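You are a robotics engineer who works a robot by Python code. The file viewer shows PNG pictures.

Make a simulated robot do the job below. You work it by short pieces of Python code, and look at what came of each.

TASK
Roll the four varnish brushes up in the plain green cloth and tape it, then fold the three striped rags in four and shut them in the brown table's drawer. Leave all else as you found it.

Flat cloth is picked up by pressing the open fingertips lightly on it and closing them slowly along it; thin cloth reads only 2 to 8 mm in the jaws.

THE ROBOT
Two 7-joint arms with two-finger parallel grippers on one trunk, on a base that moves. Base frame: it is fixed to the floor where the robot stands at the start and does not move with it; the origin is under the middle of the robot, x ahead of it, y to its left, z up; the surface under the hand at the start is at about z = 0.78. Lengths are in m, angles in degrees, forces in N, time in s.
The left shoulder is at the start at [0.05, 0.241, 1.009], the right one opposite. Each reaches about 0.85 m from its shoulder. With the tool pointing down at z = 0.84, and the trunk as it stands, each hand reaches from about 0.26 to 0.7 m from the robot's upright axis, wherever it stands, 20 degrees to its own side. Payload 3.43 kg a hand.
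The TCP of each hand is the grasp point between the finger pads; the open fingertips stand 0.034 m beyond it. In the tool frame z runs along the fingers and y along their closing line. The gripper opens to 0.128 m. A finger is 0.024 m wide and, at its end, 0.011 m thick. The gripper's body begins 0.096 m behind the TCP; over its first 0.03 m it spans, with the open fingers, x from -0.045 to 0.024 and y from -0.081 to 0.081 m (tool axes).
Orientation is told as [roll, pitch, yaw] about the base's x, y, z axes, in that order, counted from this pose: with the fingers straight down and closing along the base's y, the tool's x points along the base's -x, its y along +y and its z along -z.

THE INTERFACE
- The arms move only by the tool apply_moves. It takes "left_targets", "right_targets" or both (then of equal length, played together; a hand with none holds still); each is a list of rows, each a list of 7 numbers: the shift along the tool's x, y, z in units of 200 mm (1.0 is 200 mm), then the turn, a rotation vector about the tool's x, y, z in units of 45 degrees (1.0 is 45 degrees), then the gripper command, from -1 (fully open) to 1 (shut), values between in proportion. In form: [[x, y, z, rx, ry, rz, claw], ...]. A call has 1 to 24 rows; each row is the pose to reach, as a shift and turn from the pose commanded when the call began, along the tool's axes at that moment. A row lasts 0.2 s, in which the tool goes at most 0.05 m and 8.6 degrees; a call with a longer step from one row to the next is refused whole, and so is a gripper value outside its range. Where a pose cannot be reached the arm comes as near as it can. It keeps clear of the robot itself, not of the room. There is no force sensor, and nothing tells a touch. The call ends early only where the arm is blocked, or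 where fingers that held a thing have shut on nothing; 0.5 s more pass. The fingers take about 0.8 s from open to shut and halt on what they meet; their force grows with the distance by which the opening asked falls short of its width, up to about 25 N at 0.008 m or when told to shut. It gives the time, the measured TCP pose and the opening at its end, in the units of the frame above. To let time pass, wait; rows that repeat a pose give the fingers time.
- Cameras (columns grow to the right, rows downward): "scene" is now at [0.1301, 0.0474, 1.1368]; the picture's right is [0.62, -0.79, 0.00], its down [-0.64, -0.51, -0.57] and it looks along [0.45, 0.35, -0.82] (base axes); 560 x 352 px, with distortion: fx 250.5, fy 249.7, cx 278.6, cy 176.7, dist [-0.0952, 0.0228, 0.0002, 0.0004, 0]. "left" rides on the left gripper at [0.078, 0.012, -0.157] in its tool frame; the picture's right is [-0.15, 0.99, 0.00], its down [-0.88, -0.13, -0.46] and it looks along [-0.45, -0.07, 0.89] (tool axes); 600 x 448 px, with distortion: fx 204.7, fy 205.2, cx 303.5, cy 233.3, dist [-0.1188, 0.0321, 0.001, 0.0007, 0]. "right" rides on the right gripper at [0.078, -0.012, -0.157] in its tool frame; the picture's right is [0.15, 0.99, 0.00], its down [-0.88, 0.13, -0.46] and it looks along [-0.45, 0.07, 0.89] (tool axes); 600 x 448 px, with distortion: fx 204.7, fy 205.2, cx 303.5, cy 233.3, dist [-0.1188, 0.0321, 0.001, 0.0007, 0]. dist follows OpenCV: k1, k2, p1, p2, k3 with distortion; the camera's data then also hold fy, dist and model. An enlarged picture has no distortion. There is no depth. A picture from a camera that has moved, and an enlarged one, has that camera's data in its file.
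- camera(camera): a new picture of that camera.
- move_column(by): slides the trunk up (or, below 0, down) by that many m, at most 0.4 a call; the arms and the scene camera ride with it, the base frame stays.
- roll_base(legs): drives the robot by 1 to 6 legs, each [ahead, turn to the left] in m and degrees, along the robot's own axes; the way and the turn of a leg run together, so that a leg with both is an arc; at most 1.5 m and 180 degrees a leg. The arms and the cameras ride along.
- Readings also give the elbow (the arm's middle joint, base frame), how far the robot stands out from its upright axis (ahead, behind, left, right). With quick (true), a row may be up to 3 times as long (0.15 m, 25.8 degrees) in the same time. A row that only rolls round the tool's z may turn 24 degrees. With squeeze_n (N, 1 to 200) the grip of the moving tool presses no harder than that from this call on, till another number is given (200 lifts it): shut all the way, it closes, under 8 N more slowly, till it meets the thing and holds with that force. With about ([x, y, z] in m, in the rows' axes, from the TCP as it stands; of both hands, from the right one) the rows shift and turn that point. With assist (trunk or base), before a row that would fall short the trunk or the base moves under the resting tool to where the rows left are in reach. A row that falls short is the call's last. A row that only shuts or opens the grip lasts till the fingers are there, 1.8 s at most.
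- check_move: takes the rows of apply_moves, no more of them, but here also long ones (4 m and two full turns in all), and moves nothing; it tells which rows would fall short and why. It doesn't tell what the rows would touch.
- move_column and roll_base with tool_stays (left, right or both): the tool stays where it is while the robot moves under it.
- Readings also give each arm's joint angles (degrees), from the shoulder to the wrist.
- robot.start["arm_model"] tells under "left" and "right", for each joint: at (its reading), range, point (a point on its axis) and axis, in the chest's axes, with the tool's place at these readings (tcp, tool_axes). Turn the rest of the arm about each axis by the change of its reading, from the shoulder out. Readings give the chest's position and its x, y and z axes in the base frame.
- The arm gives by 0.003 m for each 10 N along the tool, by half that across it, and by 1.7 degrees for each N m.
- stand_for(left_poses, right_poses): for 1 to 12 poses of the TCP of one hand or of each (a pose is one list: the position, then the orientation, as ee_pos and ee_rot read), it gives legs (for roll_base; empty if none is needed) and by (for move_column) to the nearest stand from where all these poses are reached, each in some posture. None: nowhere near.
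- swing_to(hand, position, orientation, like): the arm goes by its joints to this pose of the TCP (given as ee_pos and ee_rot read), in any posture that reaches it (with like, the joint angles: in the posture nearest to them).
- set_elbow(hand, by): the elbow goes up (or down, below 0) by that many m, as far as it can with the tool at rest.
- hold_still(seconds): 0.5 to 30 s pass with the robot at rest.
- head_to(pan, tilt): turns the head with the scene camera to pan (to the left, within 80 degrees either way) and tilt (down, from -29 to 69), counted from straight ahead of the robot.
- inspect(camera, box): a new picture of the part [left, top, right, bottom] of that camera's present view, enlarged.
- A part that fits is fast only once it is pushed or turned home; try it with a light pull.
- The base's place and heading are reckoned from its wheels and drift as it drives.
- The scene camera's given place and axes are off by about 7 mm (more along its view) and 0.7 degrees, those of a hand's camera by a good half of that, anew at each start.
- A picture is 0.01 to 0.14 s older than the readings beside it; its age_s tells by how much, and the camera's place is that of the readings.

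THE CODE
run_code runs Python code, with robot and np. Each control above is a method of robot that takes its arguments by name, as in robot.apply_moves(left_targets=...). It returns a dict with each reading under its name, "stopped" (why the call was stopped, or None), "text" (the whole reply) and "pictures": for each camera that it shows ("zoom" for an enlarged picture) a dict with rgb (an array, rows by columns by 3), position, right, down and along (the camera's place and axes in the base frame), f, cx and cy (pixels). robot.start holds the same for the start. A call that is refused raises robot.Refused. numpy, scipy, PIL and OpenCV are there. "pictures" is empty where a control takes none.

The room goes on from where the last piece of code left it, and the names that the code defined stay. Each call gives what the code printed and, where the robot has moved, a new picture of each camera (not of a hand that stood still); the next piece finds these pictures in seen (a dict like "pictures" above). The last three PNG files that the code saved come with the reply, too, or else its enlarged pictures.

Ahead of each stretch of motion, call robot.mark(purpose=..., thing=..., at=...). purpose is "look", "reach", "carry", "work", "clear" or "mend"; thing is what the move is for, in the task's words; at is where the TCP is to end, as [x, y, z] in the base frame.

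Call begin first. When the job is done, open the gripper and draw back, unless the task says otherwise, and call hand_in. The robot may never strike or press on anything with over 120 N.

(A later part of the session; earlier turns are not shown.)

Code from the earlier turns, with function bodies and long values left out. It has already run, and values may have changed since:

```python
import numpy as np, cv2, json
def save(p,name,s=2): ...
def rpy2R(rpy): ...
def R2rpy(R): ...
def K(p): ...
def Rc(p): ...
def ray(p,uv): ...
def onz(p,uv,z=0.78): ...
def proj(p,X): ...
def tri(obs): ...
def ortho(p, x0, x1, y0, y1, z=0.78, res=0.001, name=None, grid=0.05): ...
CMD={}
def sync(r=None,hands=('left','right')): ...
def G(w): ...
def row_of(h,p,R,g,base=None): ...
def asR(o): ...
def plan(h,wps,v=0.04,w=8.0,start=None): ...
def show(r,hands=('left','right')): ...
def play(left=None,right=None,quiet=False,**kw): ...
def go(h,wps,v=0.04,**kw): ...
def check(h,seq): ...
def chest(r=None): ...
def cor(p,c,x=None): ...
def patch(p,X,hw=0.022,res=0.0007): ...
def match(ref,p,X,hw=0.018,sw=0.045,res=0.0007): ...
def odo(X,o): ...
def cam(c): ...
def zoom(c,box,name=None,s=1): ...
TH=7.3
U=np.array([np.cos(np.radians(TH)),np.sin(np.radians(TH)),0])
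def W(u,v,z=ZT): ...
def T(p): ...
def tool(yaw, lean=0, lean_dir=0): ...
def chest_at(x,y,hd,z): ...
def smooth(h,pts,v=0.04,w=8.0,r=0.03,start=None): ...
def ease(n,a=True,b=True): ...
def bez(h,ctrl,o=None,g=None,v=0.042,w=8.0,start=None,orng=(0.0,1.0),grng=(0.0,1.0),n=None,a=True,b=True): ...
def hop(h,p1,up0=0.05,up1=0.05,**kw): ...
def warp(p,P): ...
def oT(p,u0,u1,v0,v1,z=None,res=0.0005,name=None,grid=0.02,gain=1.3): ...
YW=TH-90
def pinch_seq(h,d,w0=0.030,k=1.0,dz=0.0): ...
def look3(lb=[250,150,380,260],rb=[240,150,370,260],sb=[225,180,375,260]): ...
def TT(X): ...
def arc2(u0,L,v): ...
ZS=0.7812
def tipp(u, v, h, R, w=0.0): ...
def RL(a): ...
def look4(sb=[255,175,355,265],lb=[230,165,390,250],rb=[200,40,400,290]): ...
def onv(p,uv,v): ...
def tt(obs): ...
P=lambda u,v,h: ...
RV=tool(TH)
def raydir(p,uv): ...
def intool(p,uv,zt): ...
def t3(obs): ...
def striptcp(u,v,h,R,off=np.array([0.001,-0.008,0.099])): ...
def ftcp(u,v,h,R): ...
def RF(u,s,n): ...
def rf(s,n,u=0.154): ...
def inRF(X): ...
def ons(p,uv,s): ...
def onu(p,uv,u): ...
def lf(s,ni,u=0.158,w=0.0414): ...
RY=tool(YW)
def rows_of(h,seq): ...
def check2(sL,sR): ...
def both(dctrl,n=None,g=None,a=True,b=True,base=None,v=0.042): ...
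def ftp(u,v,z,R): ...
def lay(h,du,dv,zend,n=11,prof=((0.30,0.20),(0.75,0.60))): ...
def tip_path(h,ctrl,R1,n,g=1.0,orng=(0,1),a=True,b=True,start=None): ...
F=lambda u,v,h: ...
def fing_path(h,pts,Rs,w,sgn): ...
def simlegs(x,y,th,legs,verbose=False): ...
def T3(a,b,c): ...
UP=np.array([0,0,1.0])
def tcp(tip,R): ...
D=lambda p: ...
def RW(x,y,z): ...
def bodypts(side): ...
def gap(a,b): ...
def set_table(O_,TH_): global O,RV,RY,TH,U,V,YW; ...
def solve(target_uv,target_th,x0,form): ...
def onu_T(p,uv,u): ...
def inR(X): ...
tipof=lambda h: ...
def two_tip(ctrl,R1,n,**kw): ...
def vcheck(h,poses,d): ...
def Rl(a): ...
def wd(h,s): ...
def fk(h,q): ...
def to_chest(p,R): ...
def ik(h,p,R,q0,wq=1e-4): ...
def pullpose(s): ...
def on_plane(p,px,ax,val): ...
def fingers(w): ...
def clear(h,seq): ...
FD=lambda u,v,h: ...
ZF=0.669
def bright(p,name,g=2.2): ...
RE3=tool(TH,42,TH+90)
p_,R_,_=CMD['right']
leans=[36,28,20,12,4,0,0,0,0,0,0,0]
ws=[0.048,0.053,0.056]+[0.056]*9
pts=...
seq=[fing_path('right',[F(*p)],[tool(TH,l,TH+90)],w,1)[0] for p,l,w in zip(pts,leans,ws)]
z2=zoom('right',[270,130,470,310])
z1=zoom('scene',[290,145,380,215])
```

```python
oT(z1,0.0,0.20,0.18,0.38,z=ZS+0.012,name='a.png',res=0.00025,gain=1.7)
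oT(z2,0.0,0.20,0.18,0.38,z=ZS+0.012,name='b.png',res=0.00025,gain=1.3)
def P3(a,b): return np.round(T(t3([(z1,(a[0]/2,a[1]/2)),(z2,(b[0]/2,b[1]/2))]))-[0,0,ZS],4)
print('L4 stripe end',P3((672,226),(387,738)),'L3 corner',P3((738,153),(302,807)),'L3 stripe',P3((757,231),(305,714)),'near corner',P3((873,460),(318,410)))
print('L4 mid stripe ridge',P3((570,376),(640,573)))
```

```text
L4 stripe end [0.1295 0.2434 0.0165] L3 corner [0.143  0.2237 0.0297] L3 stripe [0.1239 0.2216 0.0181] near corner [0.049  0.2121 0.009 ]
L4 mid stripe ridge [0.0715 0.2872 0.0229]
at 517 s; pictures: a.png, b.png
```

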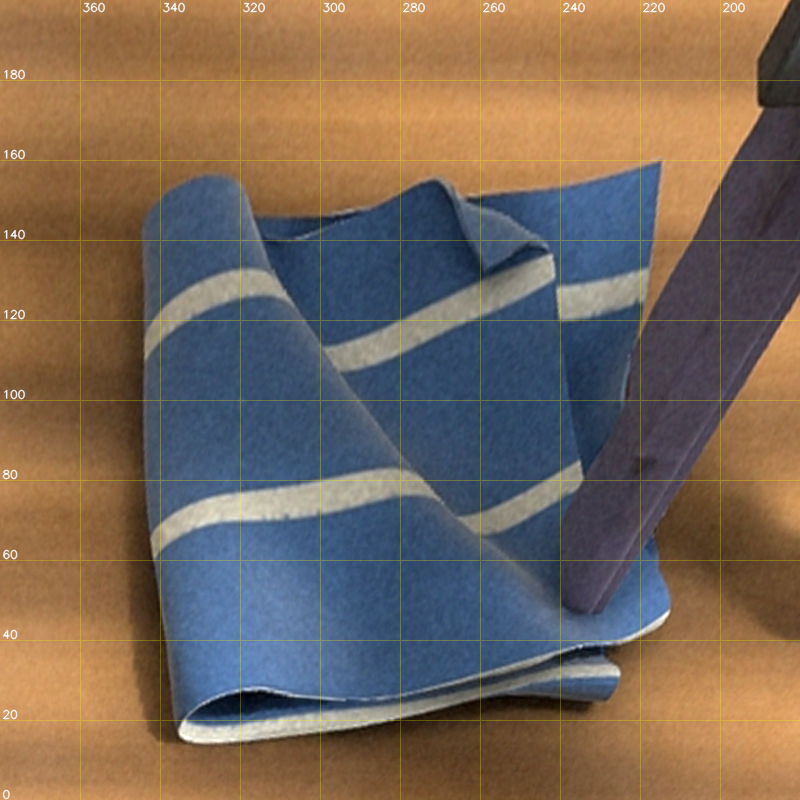

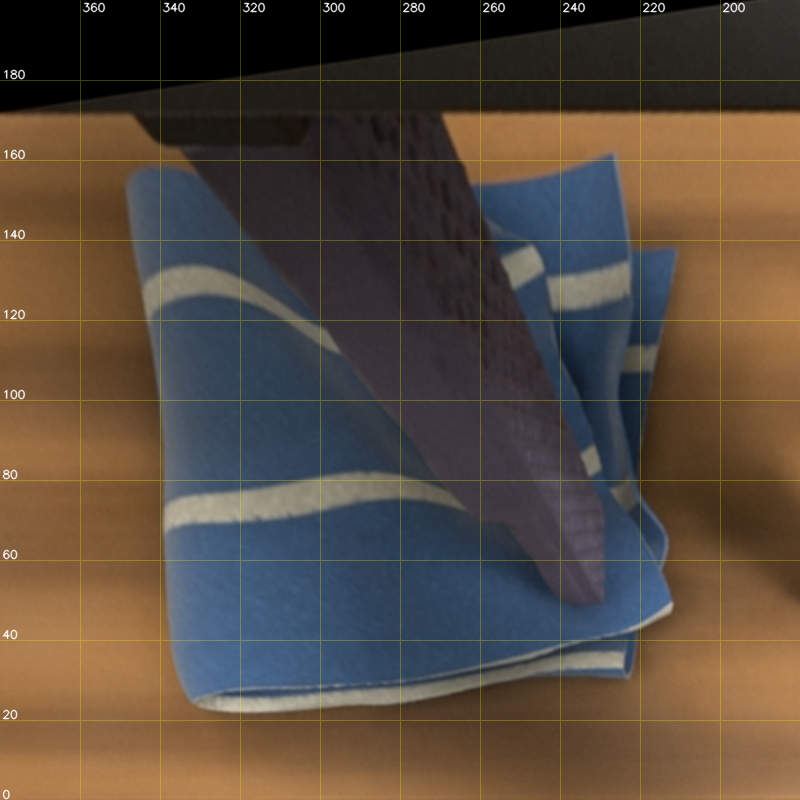

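```python
pts=[(0.063,0.231,0.024),(0.074,0.242,0.038),(0.092,0.260,0.045),(0.110,0.278,0.043),(0.122,0.289,0.034),(0.127,0.290,0.022),(0.128,0.284,0.014),(0.129,0.274,0.011),(0.130,0.262,0.010),(0.130,0.250,0.010),(0.130,0.238,0.010),(0.130,0.229,0.010),(0.130,0.225,0.010)]
ws=[0.058,0.064,0.070,0.076]+[0.078]*9
seq=[fing_path('right',[F(*p)],[RV],w,1)[0] for p,w in zip(pts,ws)]
print(vcheck('right',seq,0),clear('right',seq))
robot.mark(purpose='work',thing='blue striped rag (smooth the top layer)',at=[float(x) for x in seq[-1][0]])
r=play(right=seq)
z2=zoom('right',[280,90,480,270]); bright(z2,'a.png',1.4)
z1=zoom('scene',[295,145,385,215]); bright(z1,'c.png',1.7)
oT(z2,0.0,0.20,0.17,0.37,z=ZS+0.010,name='b.png',res=0.00025,gain=1.3);
```

```text
every row is in reach {'slab': 10, 'wr': 56}
t=520.1 stopped=None
 right pos [0.4225, 0.1579, 0.825] rot [-0.1, -0.2, 20.5] open 0.0789 joints [71.7, 26.7, -62.1, 49.7, -115.1, 93.4, -161.7] elbow [0.177, -0.016, 1.051]
at 520 s; pictures: scene, right, a.png, c.png, b.png
```

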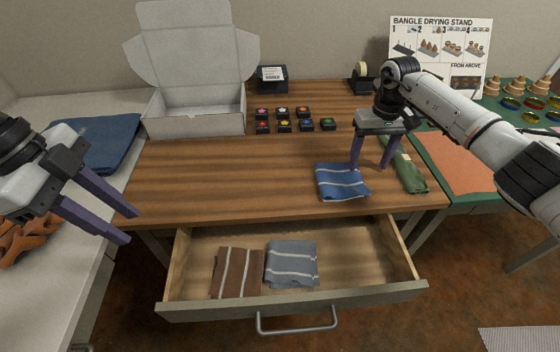

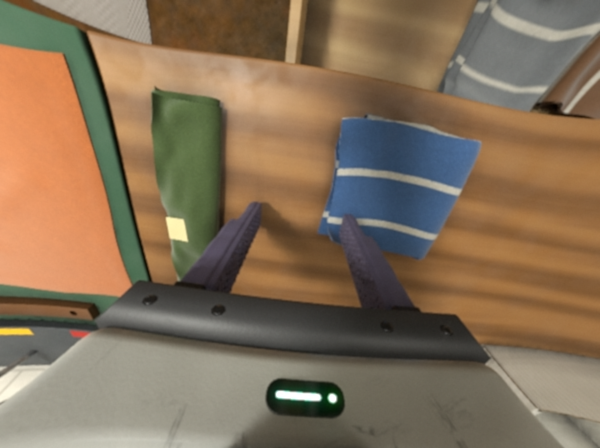

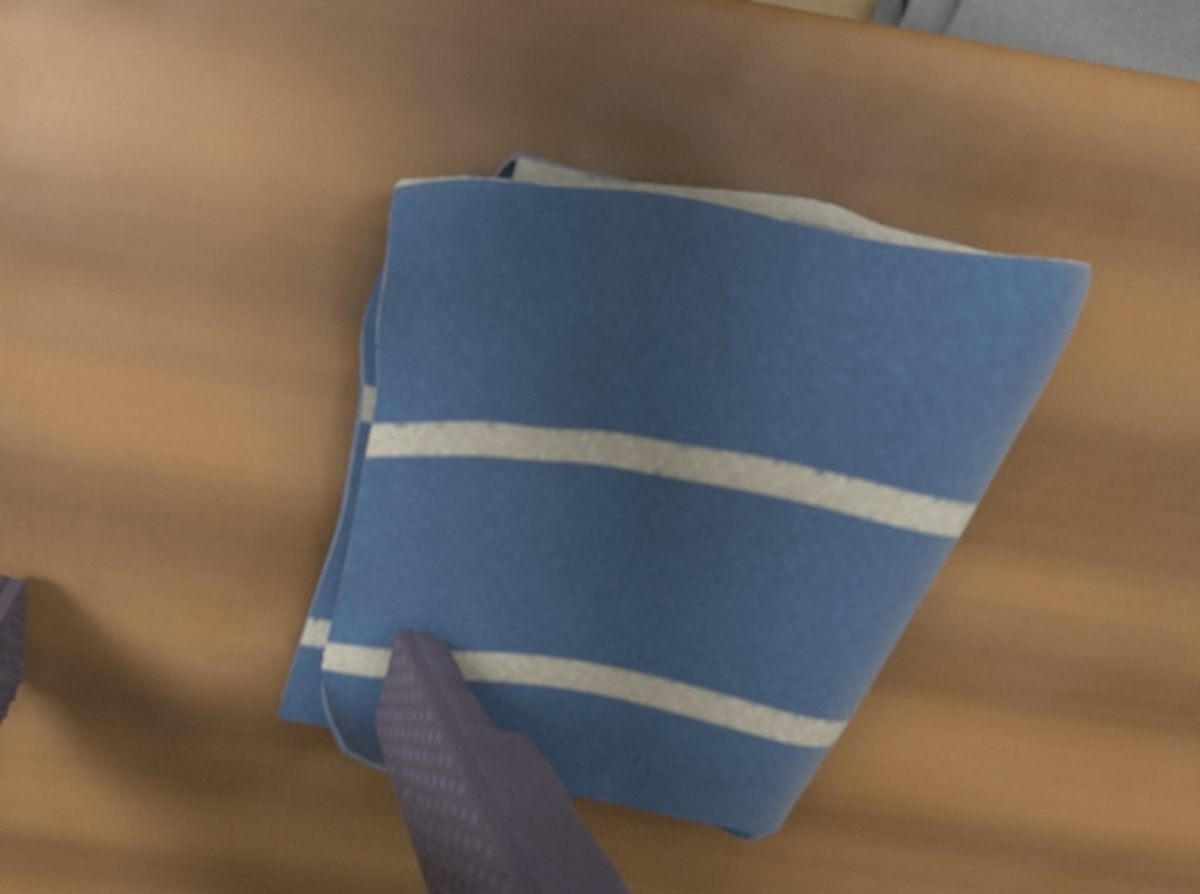

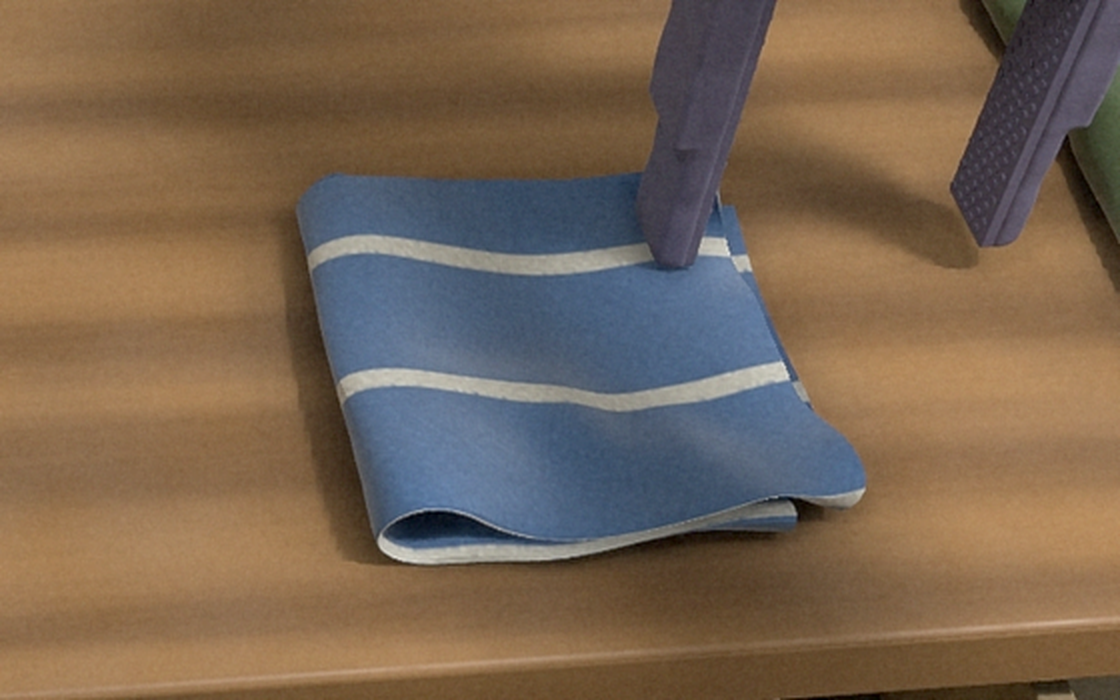

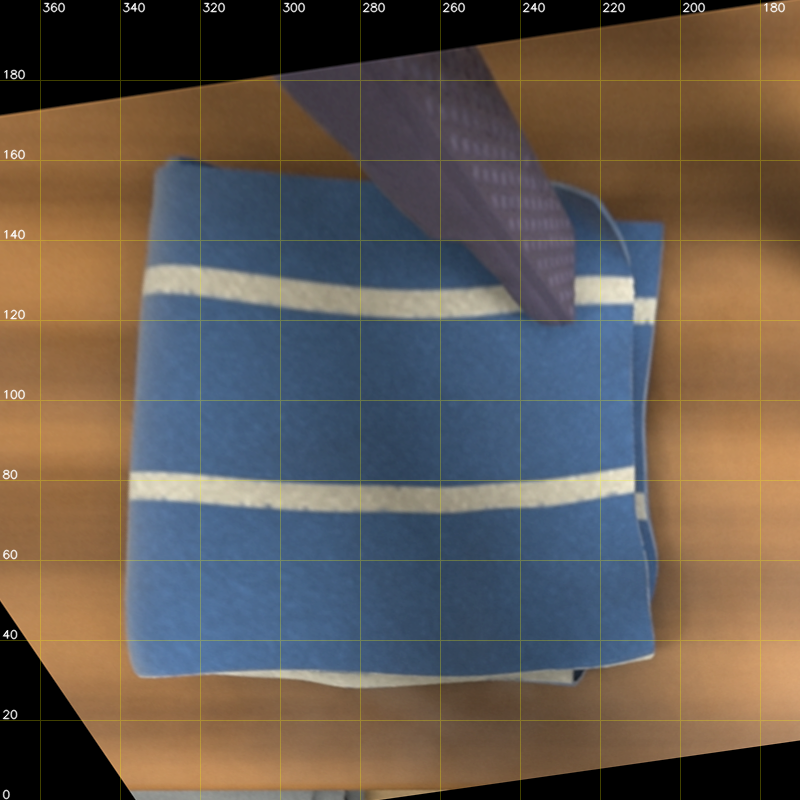

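```python
RN2=tool(YW,1.5,TH); w0=0.040
qR=ftp(0.0245+w0/2,0.277,0.8135,RN2)
p_=CMD['right'][0]
sR=bez('right',[p_+0.06*UP,qR+0.085*UP,qR+0.036*UP],o=RN2,g=G(w0),orng=(0.15,0.93),grng=(0.3,0.8))
print(len(sR),vcheck('right',sR+[(qR,RN2,0)],0),clear('right',sR))
robot.mark(purpose='reach',thing='blue striped rag',at=[float(x) for x in qR])
r=play(right=sR)
z2=zoom('right',[230,110,430,290]); bright(z2,'a.png',1.4)
oT(z2,0.0,0.20,0.17,0.37,z=ZS+0.006,name='b.png',res=0.00025,gain=1.3);
z1=zoom('scene',[295,145,385,215]); bright(z1,'c.png',1.7)
```

```text
19 every row is in reach {'slab': 14}
t=524.4 stopped=None
 right pos [0.3104, 0.2127, 0.8489] rot [1.5, -0.2, -69.4] open 0.0409 joints [65.1, 32.1, -60.4, 84.8, -114.0, 101.7, -45.6] elbow [0.165, -0.049, 1.026]
at 524 s; pictures: scene, right, a.png, b.png, c.png
```

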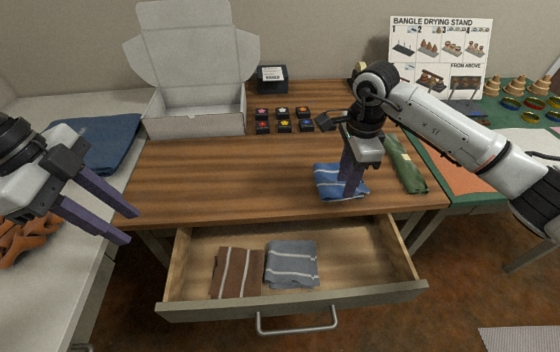

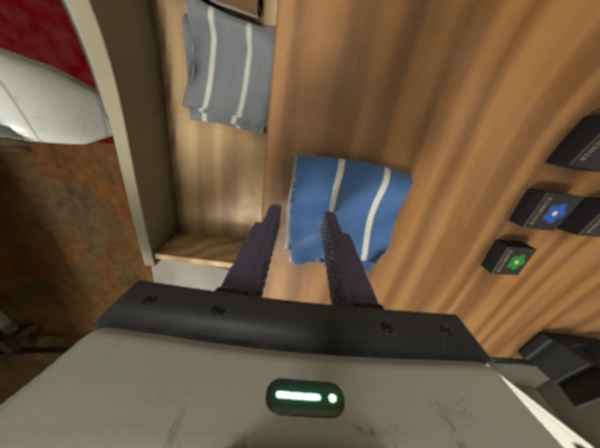

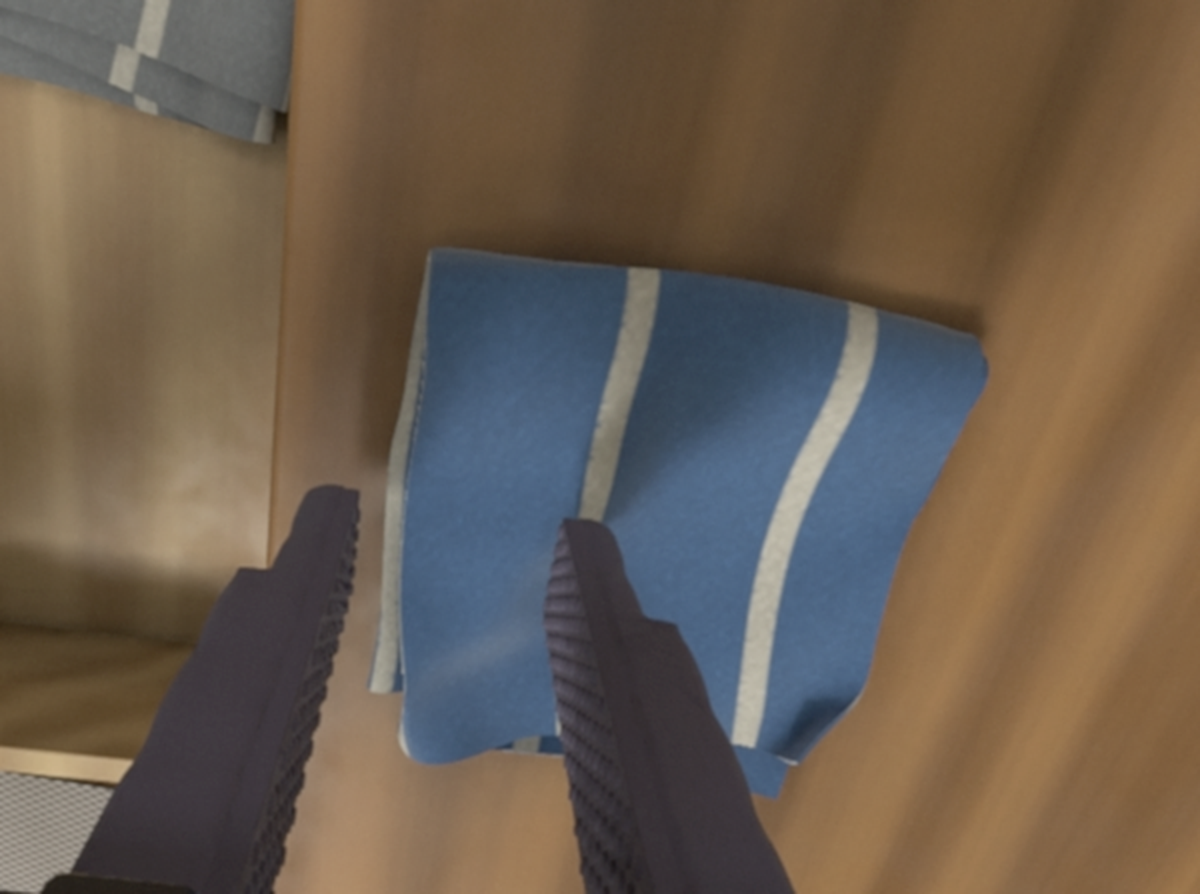

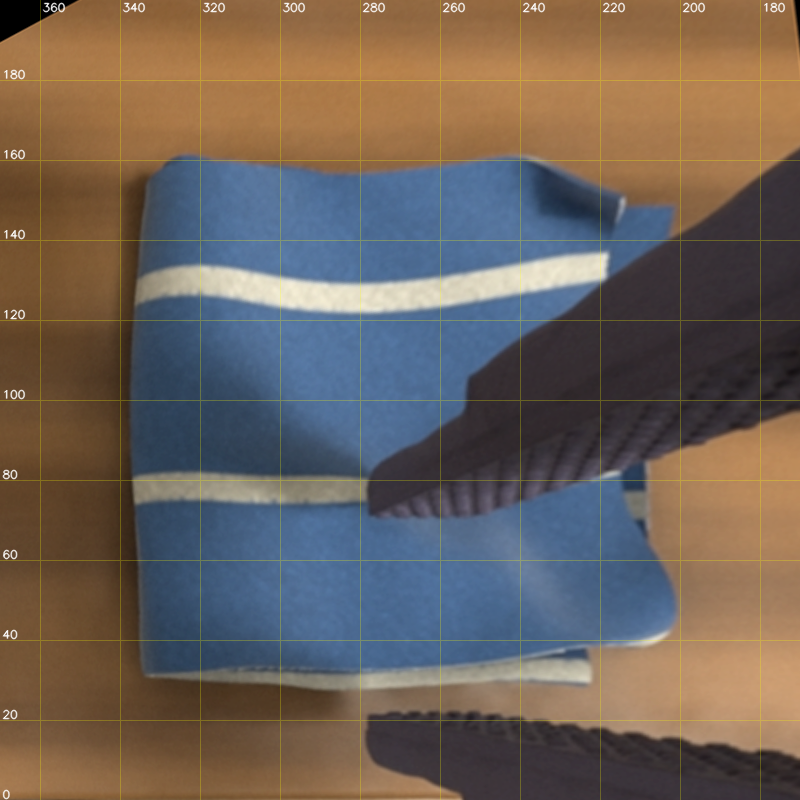

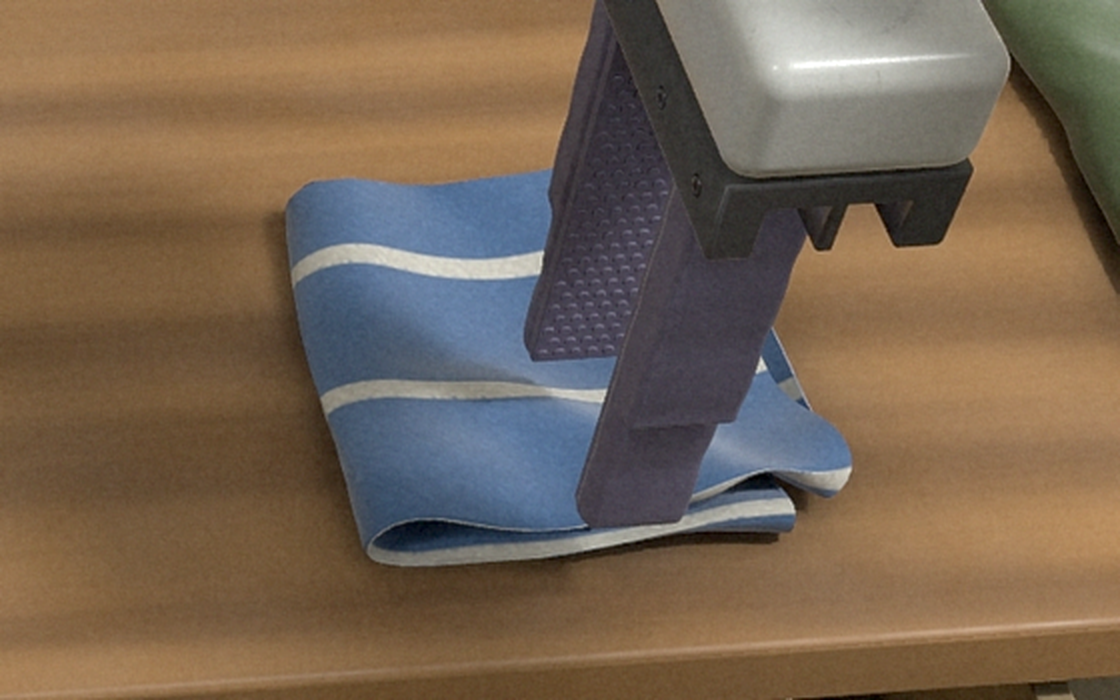

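```python
r=play(right=bez('right',[qR],g=G(w0),n=5),quiet=True)
print(np.round(T(r['right_ee_pos']),4), np.round(T(qR),4))
r=play(right=pinch_seq('right',U,w0,k=0.9))
z2=zoom('right',[240,120,430,280]); bright(z2,'a.png',1.4)
z1=zoom('scene',[305,155,385,212]); bright(z1,'c.png',1.7)
```

```text
[0.044  0.2772 0.8163] [0.0436 0.277  0.8135]
t=528.2 stopped=None
 right pos [0.3254, 0.2192, 0.8174] rot [1.7, 0.3, -69.4] open 0.0092 joints [63.8, 30.0, -62.1, 78.5, -115.9, 96.9, -48.9] elbow [0.163, -0.038, 1.018]
at 528 s; pictures: scene, right, a.png, c.png
```

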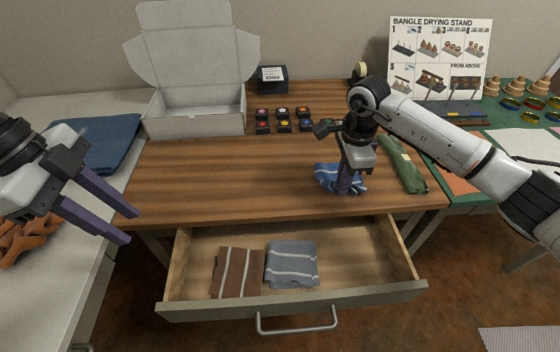

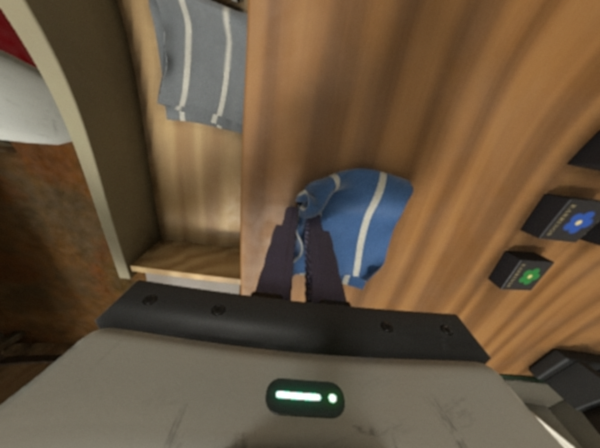

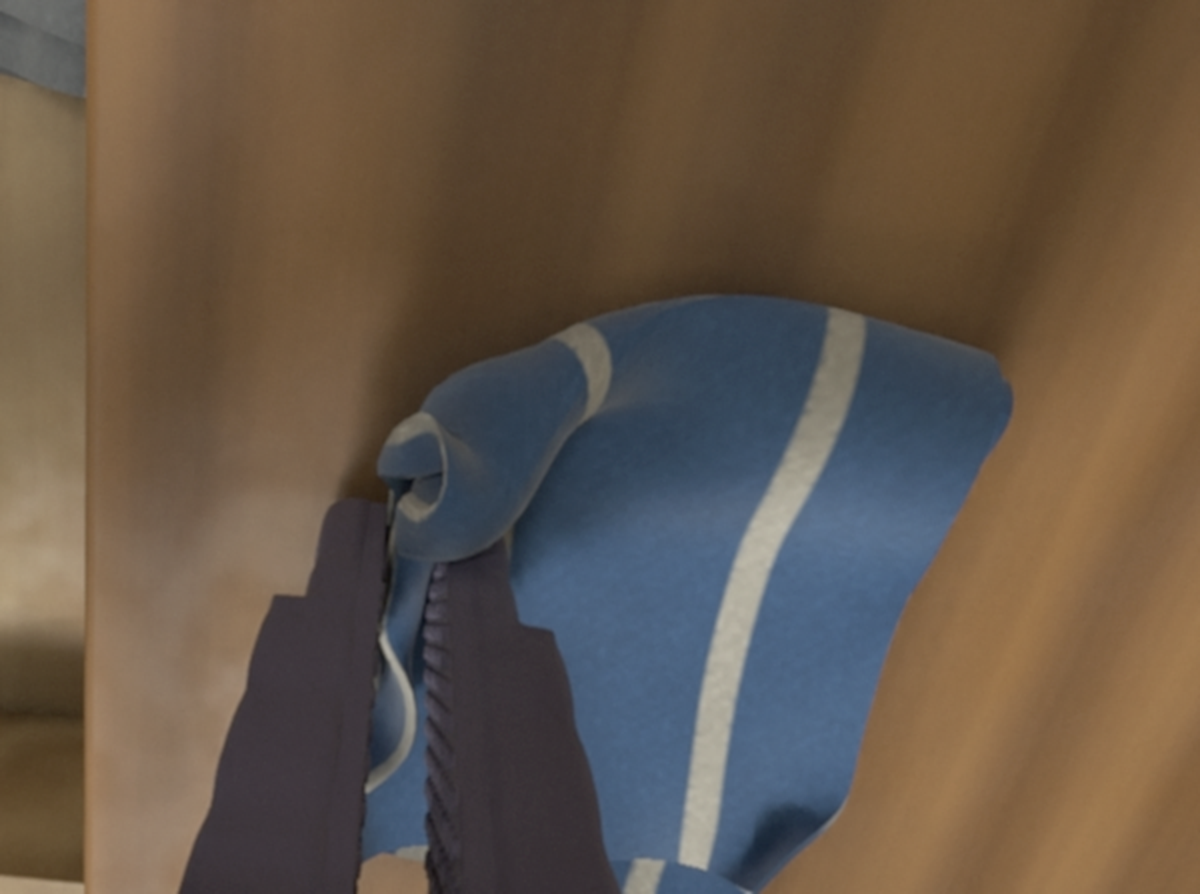

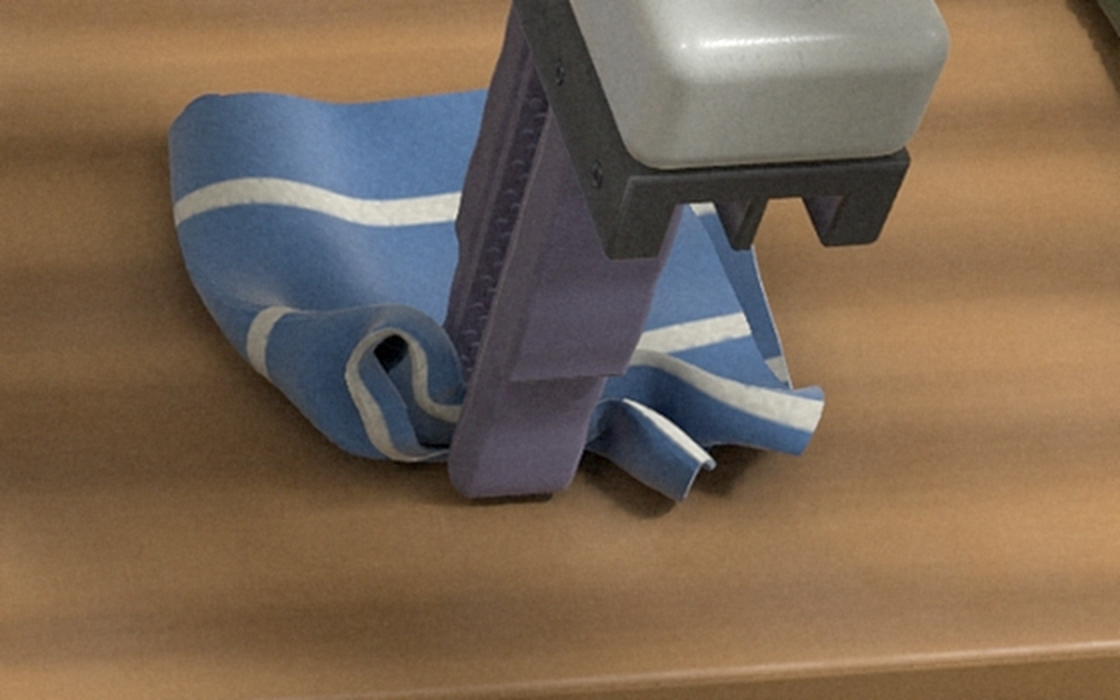

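```python
s1=tip_path('right',[F(0.063,0.277,0.04)],RY,4,b=False)
robot.mark(purpose='carry',thing='blue striped rag',at=[float(x) for x in tcp(FD(-0.07,0.31,0.014),RV)])
r=play(right=s1)
z2=zoom('right',[240,120,430,280]); bright(z2,'a.png',1.4)
z1=zoom('scene',[305,150,385,207]); bright(z1,'c.png',1.7)
```

```text
t=529.5 stopped=None
 right pos [0.3281, 0.2189, 0.8547] rot [0.1, 0.1, -69.4] open 0.0060 joints [67.9, 29.3, -61.2, 77.5, -113.0, 101.8, -49.1] elbow [0.17, -0.032, 1.036]
at 529 s; pictures: scene, right, a.png, c.png
```

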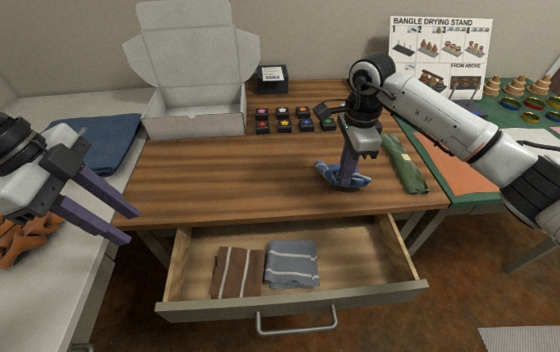

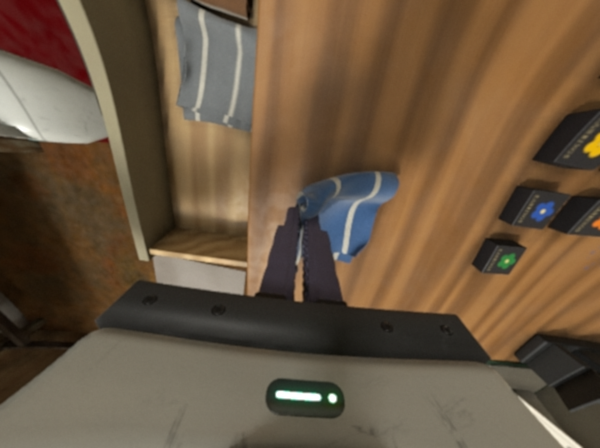

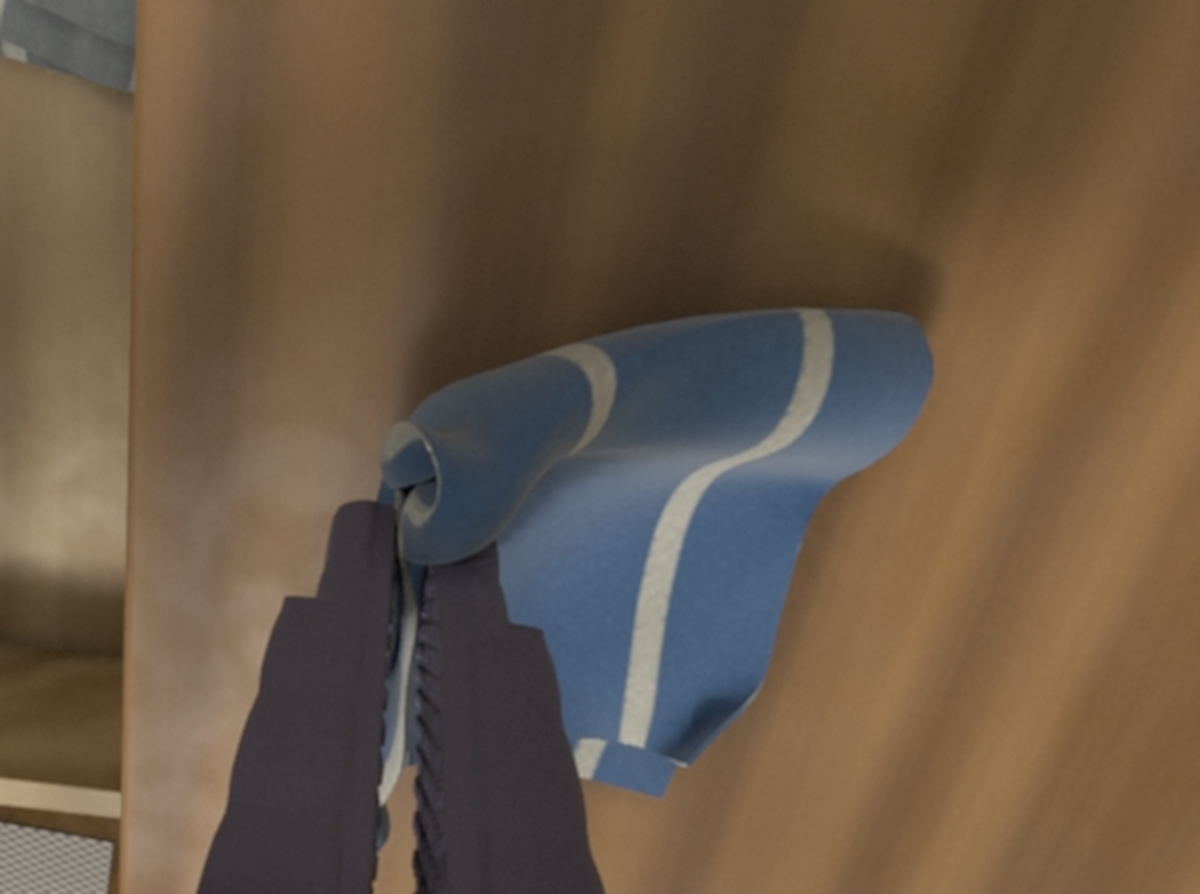

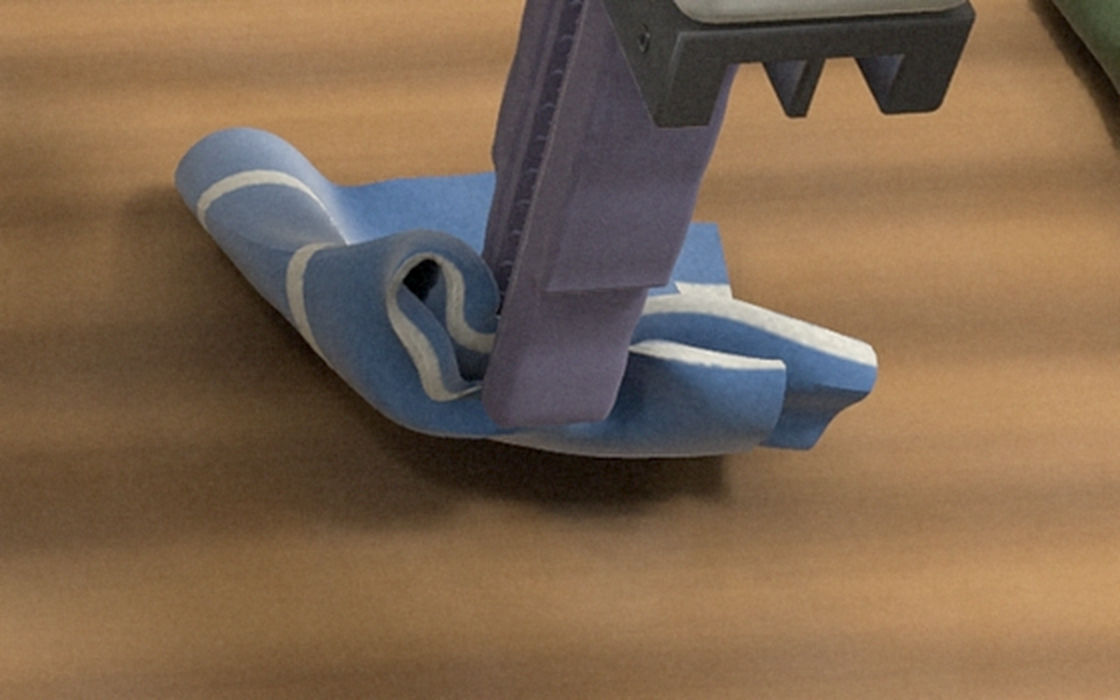

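```python
RG1=tool(TH-180,14,TH-90); RG2=tool(TH-180,25,TH-90)
sR=tip_path('right',[F(0.066,0.277,0.15),F(0.01,0.26,0.19),F(-0.10,0.21,0.18),F(-0.087,0.200,0.12),FD(-0.087,0.198,0.145)],RG1,16,orng=(0.15,0.85))
s2=tip_path('right',[FD(-0.098,0.200,0.118),FD(-0.092,0.252,0.10),FD(-0.072,0.295,0.062),FD(-0.066,0.312,0.014)],RG2,13,start=list(sR[-1]))
for s in sR: print(np.round(T(s[0]+0.034*s[1][:,2])-[0,0,ZS],3),end=' ')
tx=vcheck('right',sR[1::2]+s2[::2],0); print(tx,clear('right',sR),clear('right',s2))
if tx.startswith('every'):
    r=play(right=sR)
    z1=zoom('scene',[330,200,450,305]); bright(z1,'a.png',1.9)
    z2=zoom('right',[220,110,420,270]); bright(z2,'b.png',1.5)
    cl=cam('left'); c_=proj(cl,FD(-0.087,0.2,0.08)).ravel(); print(c_)
```

```text
[0.063 0.277 0.052] [0.062 0.276 0.072] [0.057 0.275 0.095] [0.048 0.271 0.117] [0.035 0.266 0.135] [0.017 0.259 0.15 ] [-0.003  0.25   0.158] [-0.024  0.24   0.161] [-0.045  0.23   0.157] [-0.063  0.22   0.146] [-0.077  0.211  0.128] [-0.084  0.205  0.107] [-0.087  0.201  0.084] [-0.087  0.199  0.06 ] [-0.087  0.198  0.042] [-0.087  0.198  0.033] every row is in reach {'slab': 52, 'wr': 72} {'slab': 39, 'front': 56, 'wr': 61, 'floor': 9}
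Traceback (most recent call last):
  File "code267", line 7, in <module>
    r=play(right=sR)
  File "code9", line 40, in play
    r=robot.apply_moves(**a,**kw); ST['last']=r
Refused: row 4 steps farther than a row can; nothing moved
at 529 s; pictures: scene
```

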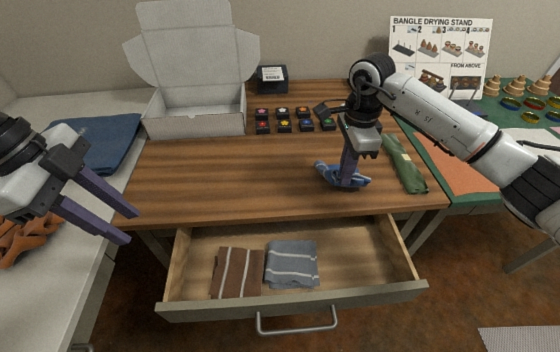

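```python
sR=tip_path('right',[F(0.066,0.277,0.15),F(0.01,0.26,0.19),F(-0.10,0.21,0.18),F(-0.087,0.200,0.12),FD(-0.087,0.198,0.145)],RG1,18,orng=(0.15,0.88))
r=play(right=sR)
z1=zoom('scene',[330,200,450,305]); bright(z1,'a.png',1.9)
z2=zoom('right',[220,110,420,270]); bright(z2,'b.png',1.5)
cl=cam('left'); c_=proj(cl,FD(-0.087,0.2,0.08)).ravel(); print(c_)
```

```text
t=533.5 stopped=None
 right pos [0.2128, 0.1008, 0.8465] rot [14.0, -0.2, -159.6] open 0.0035 joints [84.9, 51.9, -94.9, 116.4, -102.5, 96.2, 65.2] elbow [0.152, -0.141, 1.112]
[326.307 288.437]
at 534 s; pictures: scene, right, a.png, b.png
```

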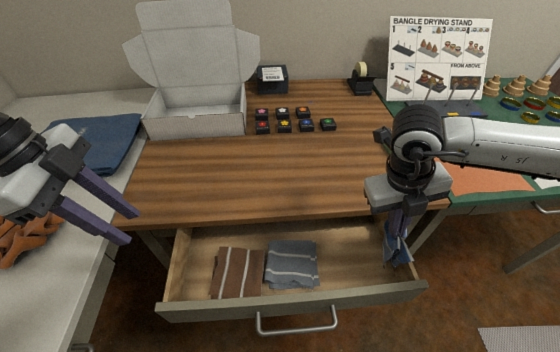

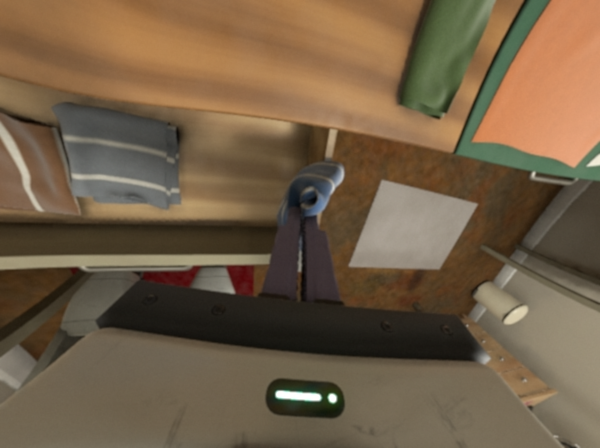

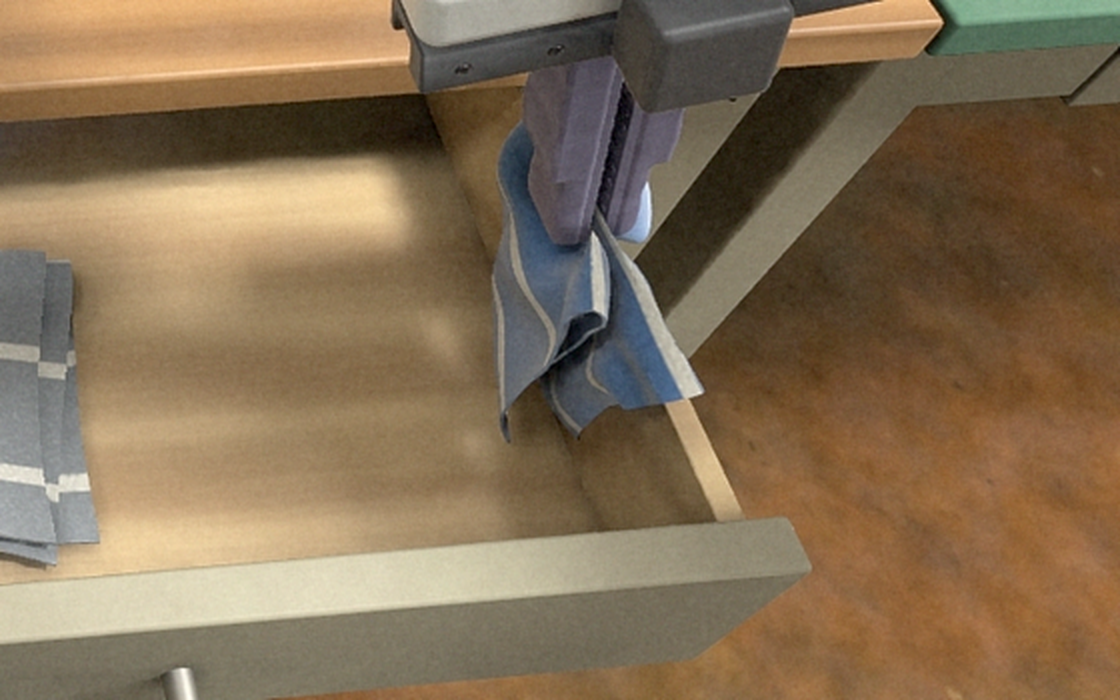

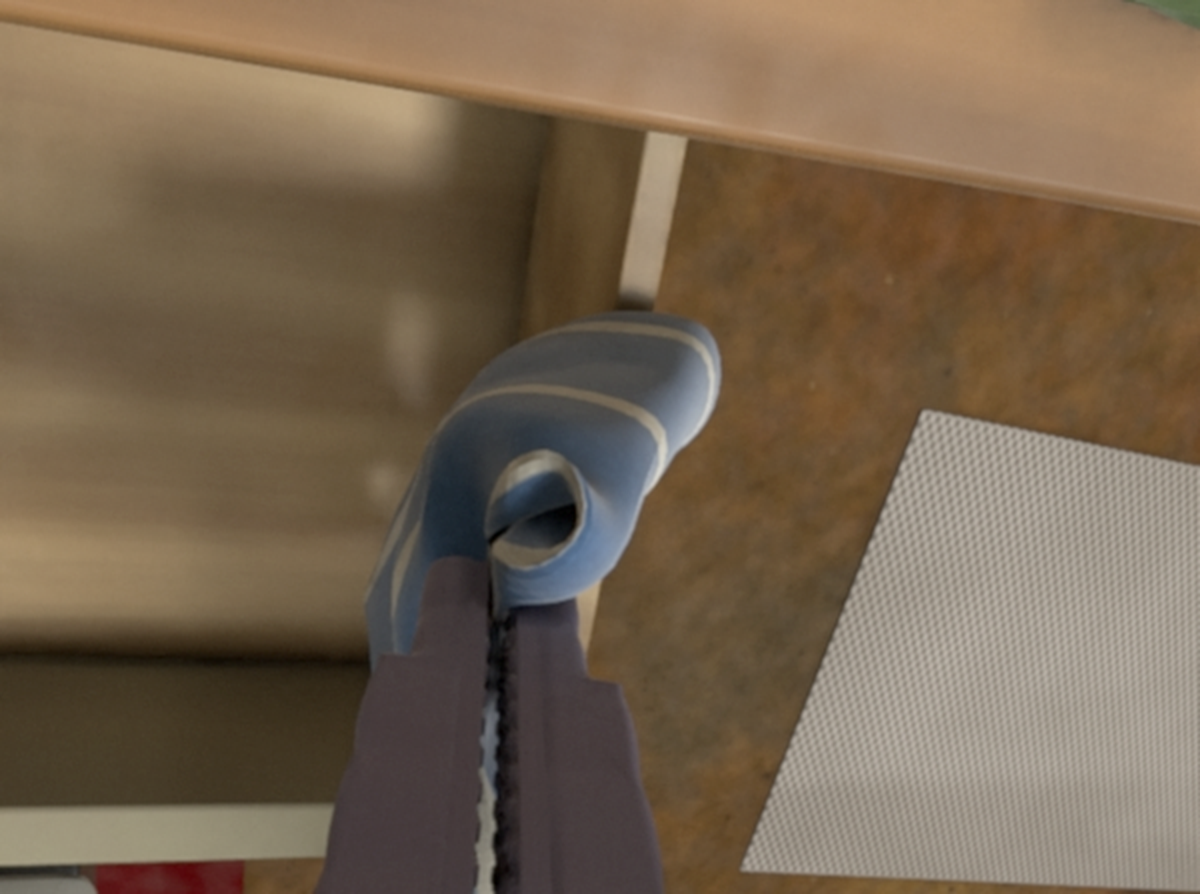

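```python
print('tube end',np.round(T(t3([(z1,(648/2,228/2)),(z2,(718/2,380/2))]))-[0,0,ZF],4), np.round(T(onz(z2,(720/2,370/2),0.755))-[0,0,ZF],4))
for nm,px in (('bottom near',(508,442)),('top near',(578,438)),('top fold corner',(704,395))):
    print(nm,[on_plane(z1,(px[0]/2,px[1]/2),'u',u_)-[0,0,ZF] for u_ in (-0.11,-0.13,-0.15)])
z3=zoom('left',[295,250,365,300]); bright(z3,'a.png',2.2)
```

```text
tube end [-0.0532  0.1229  0.059 ] [-0.0461  0.136   0.086 ]
bottom near [array([-0.11  ,  0.183 ,  0.0005]), array([-0.13  ,  0.2084,  0.0546]), array([-0.15  ,  0.2338,  0.1088])]
top near [array([-0.11  ,  0.1537, -0.0015]), array([-0.13  ,  0.1817,  0.0528]), array([-0.15  ,  0.2097,  0.1072])]
top fold corner [array([-0.11  ,  0.1158,  0.0316]), array([-0.13  ,  0.1472,  0.0829]), array([-0.15  ,  0.1786,  0.1343])]
at 534 s; pictures: a.png
```

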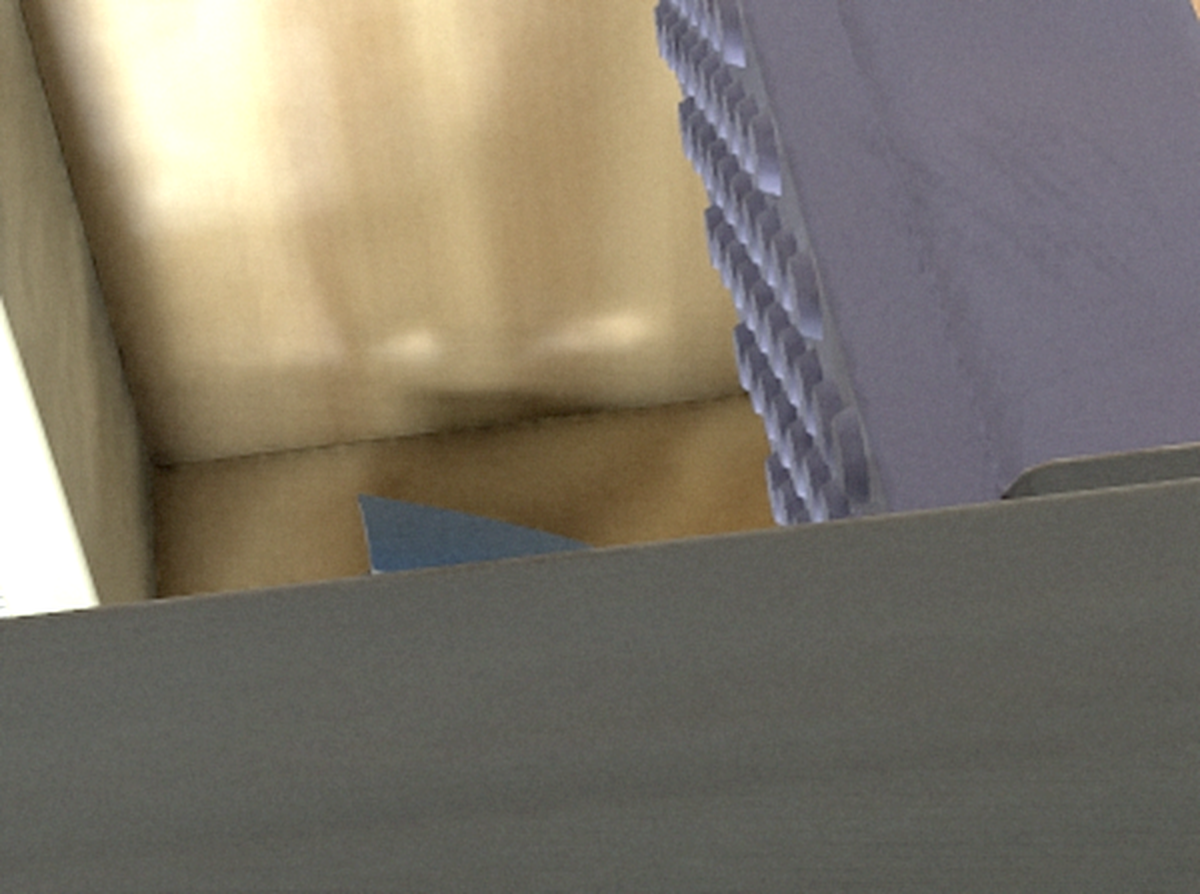

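```python
print(np.round(T(t3([(z1,(508/2,442/2)),(z3,(360/2,496/2))]))-[0,0,ZF],4))
RG3=tool(TH-180+22,12,TH-90+22)
s1=tip_path('right',[FD(-0.092,0.208,0.168),FD(-0.097,0.238,0.165),FD(-0.097,0.230,0.135)],RG3,7,orng=(0,0.75))
print(vcheck('right',s1,0),clear('right',s1))
r=play(right=s1)
z1=zoom('scene',[320,200,440,305]); bright(z1,'a.png',1.9)
z2=zoom('right',[220,110,420,270]); bright(z2,'b.png',1.5)
z3=zoom('left',[285,240,365,300]); bright(z3,'c.png',2.2)
```

```text
[-0.1198  0.1972  0.0333]
every row is in reach {'front': 73, 'wr': 77}
t=535.6 stopped=None
 right pos [0.1905, 0.1252, 0.8369] rot [11.9, 0.1, -137.5] open 0.0035 joints [85.0, 51.0, -97.3, 122.6, -106.3, 91.5, 51.0] elbow [0.154, -0.137, 1.111]
at 536 s; pictures: scene, right, a.png, b.png, c.png
```

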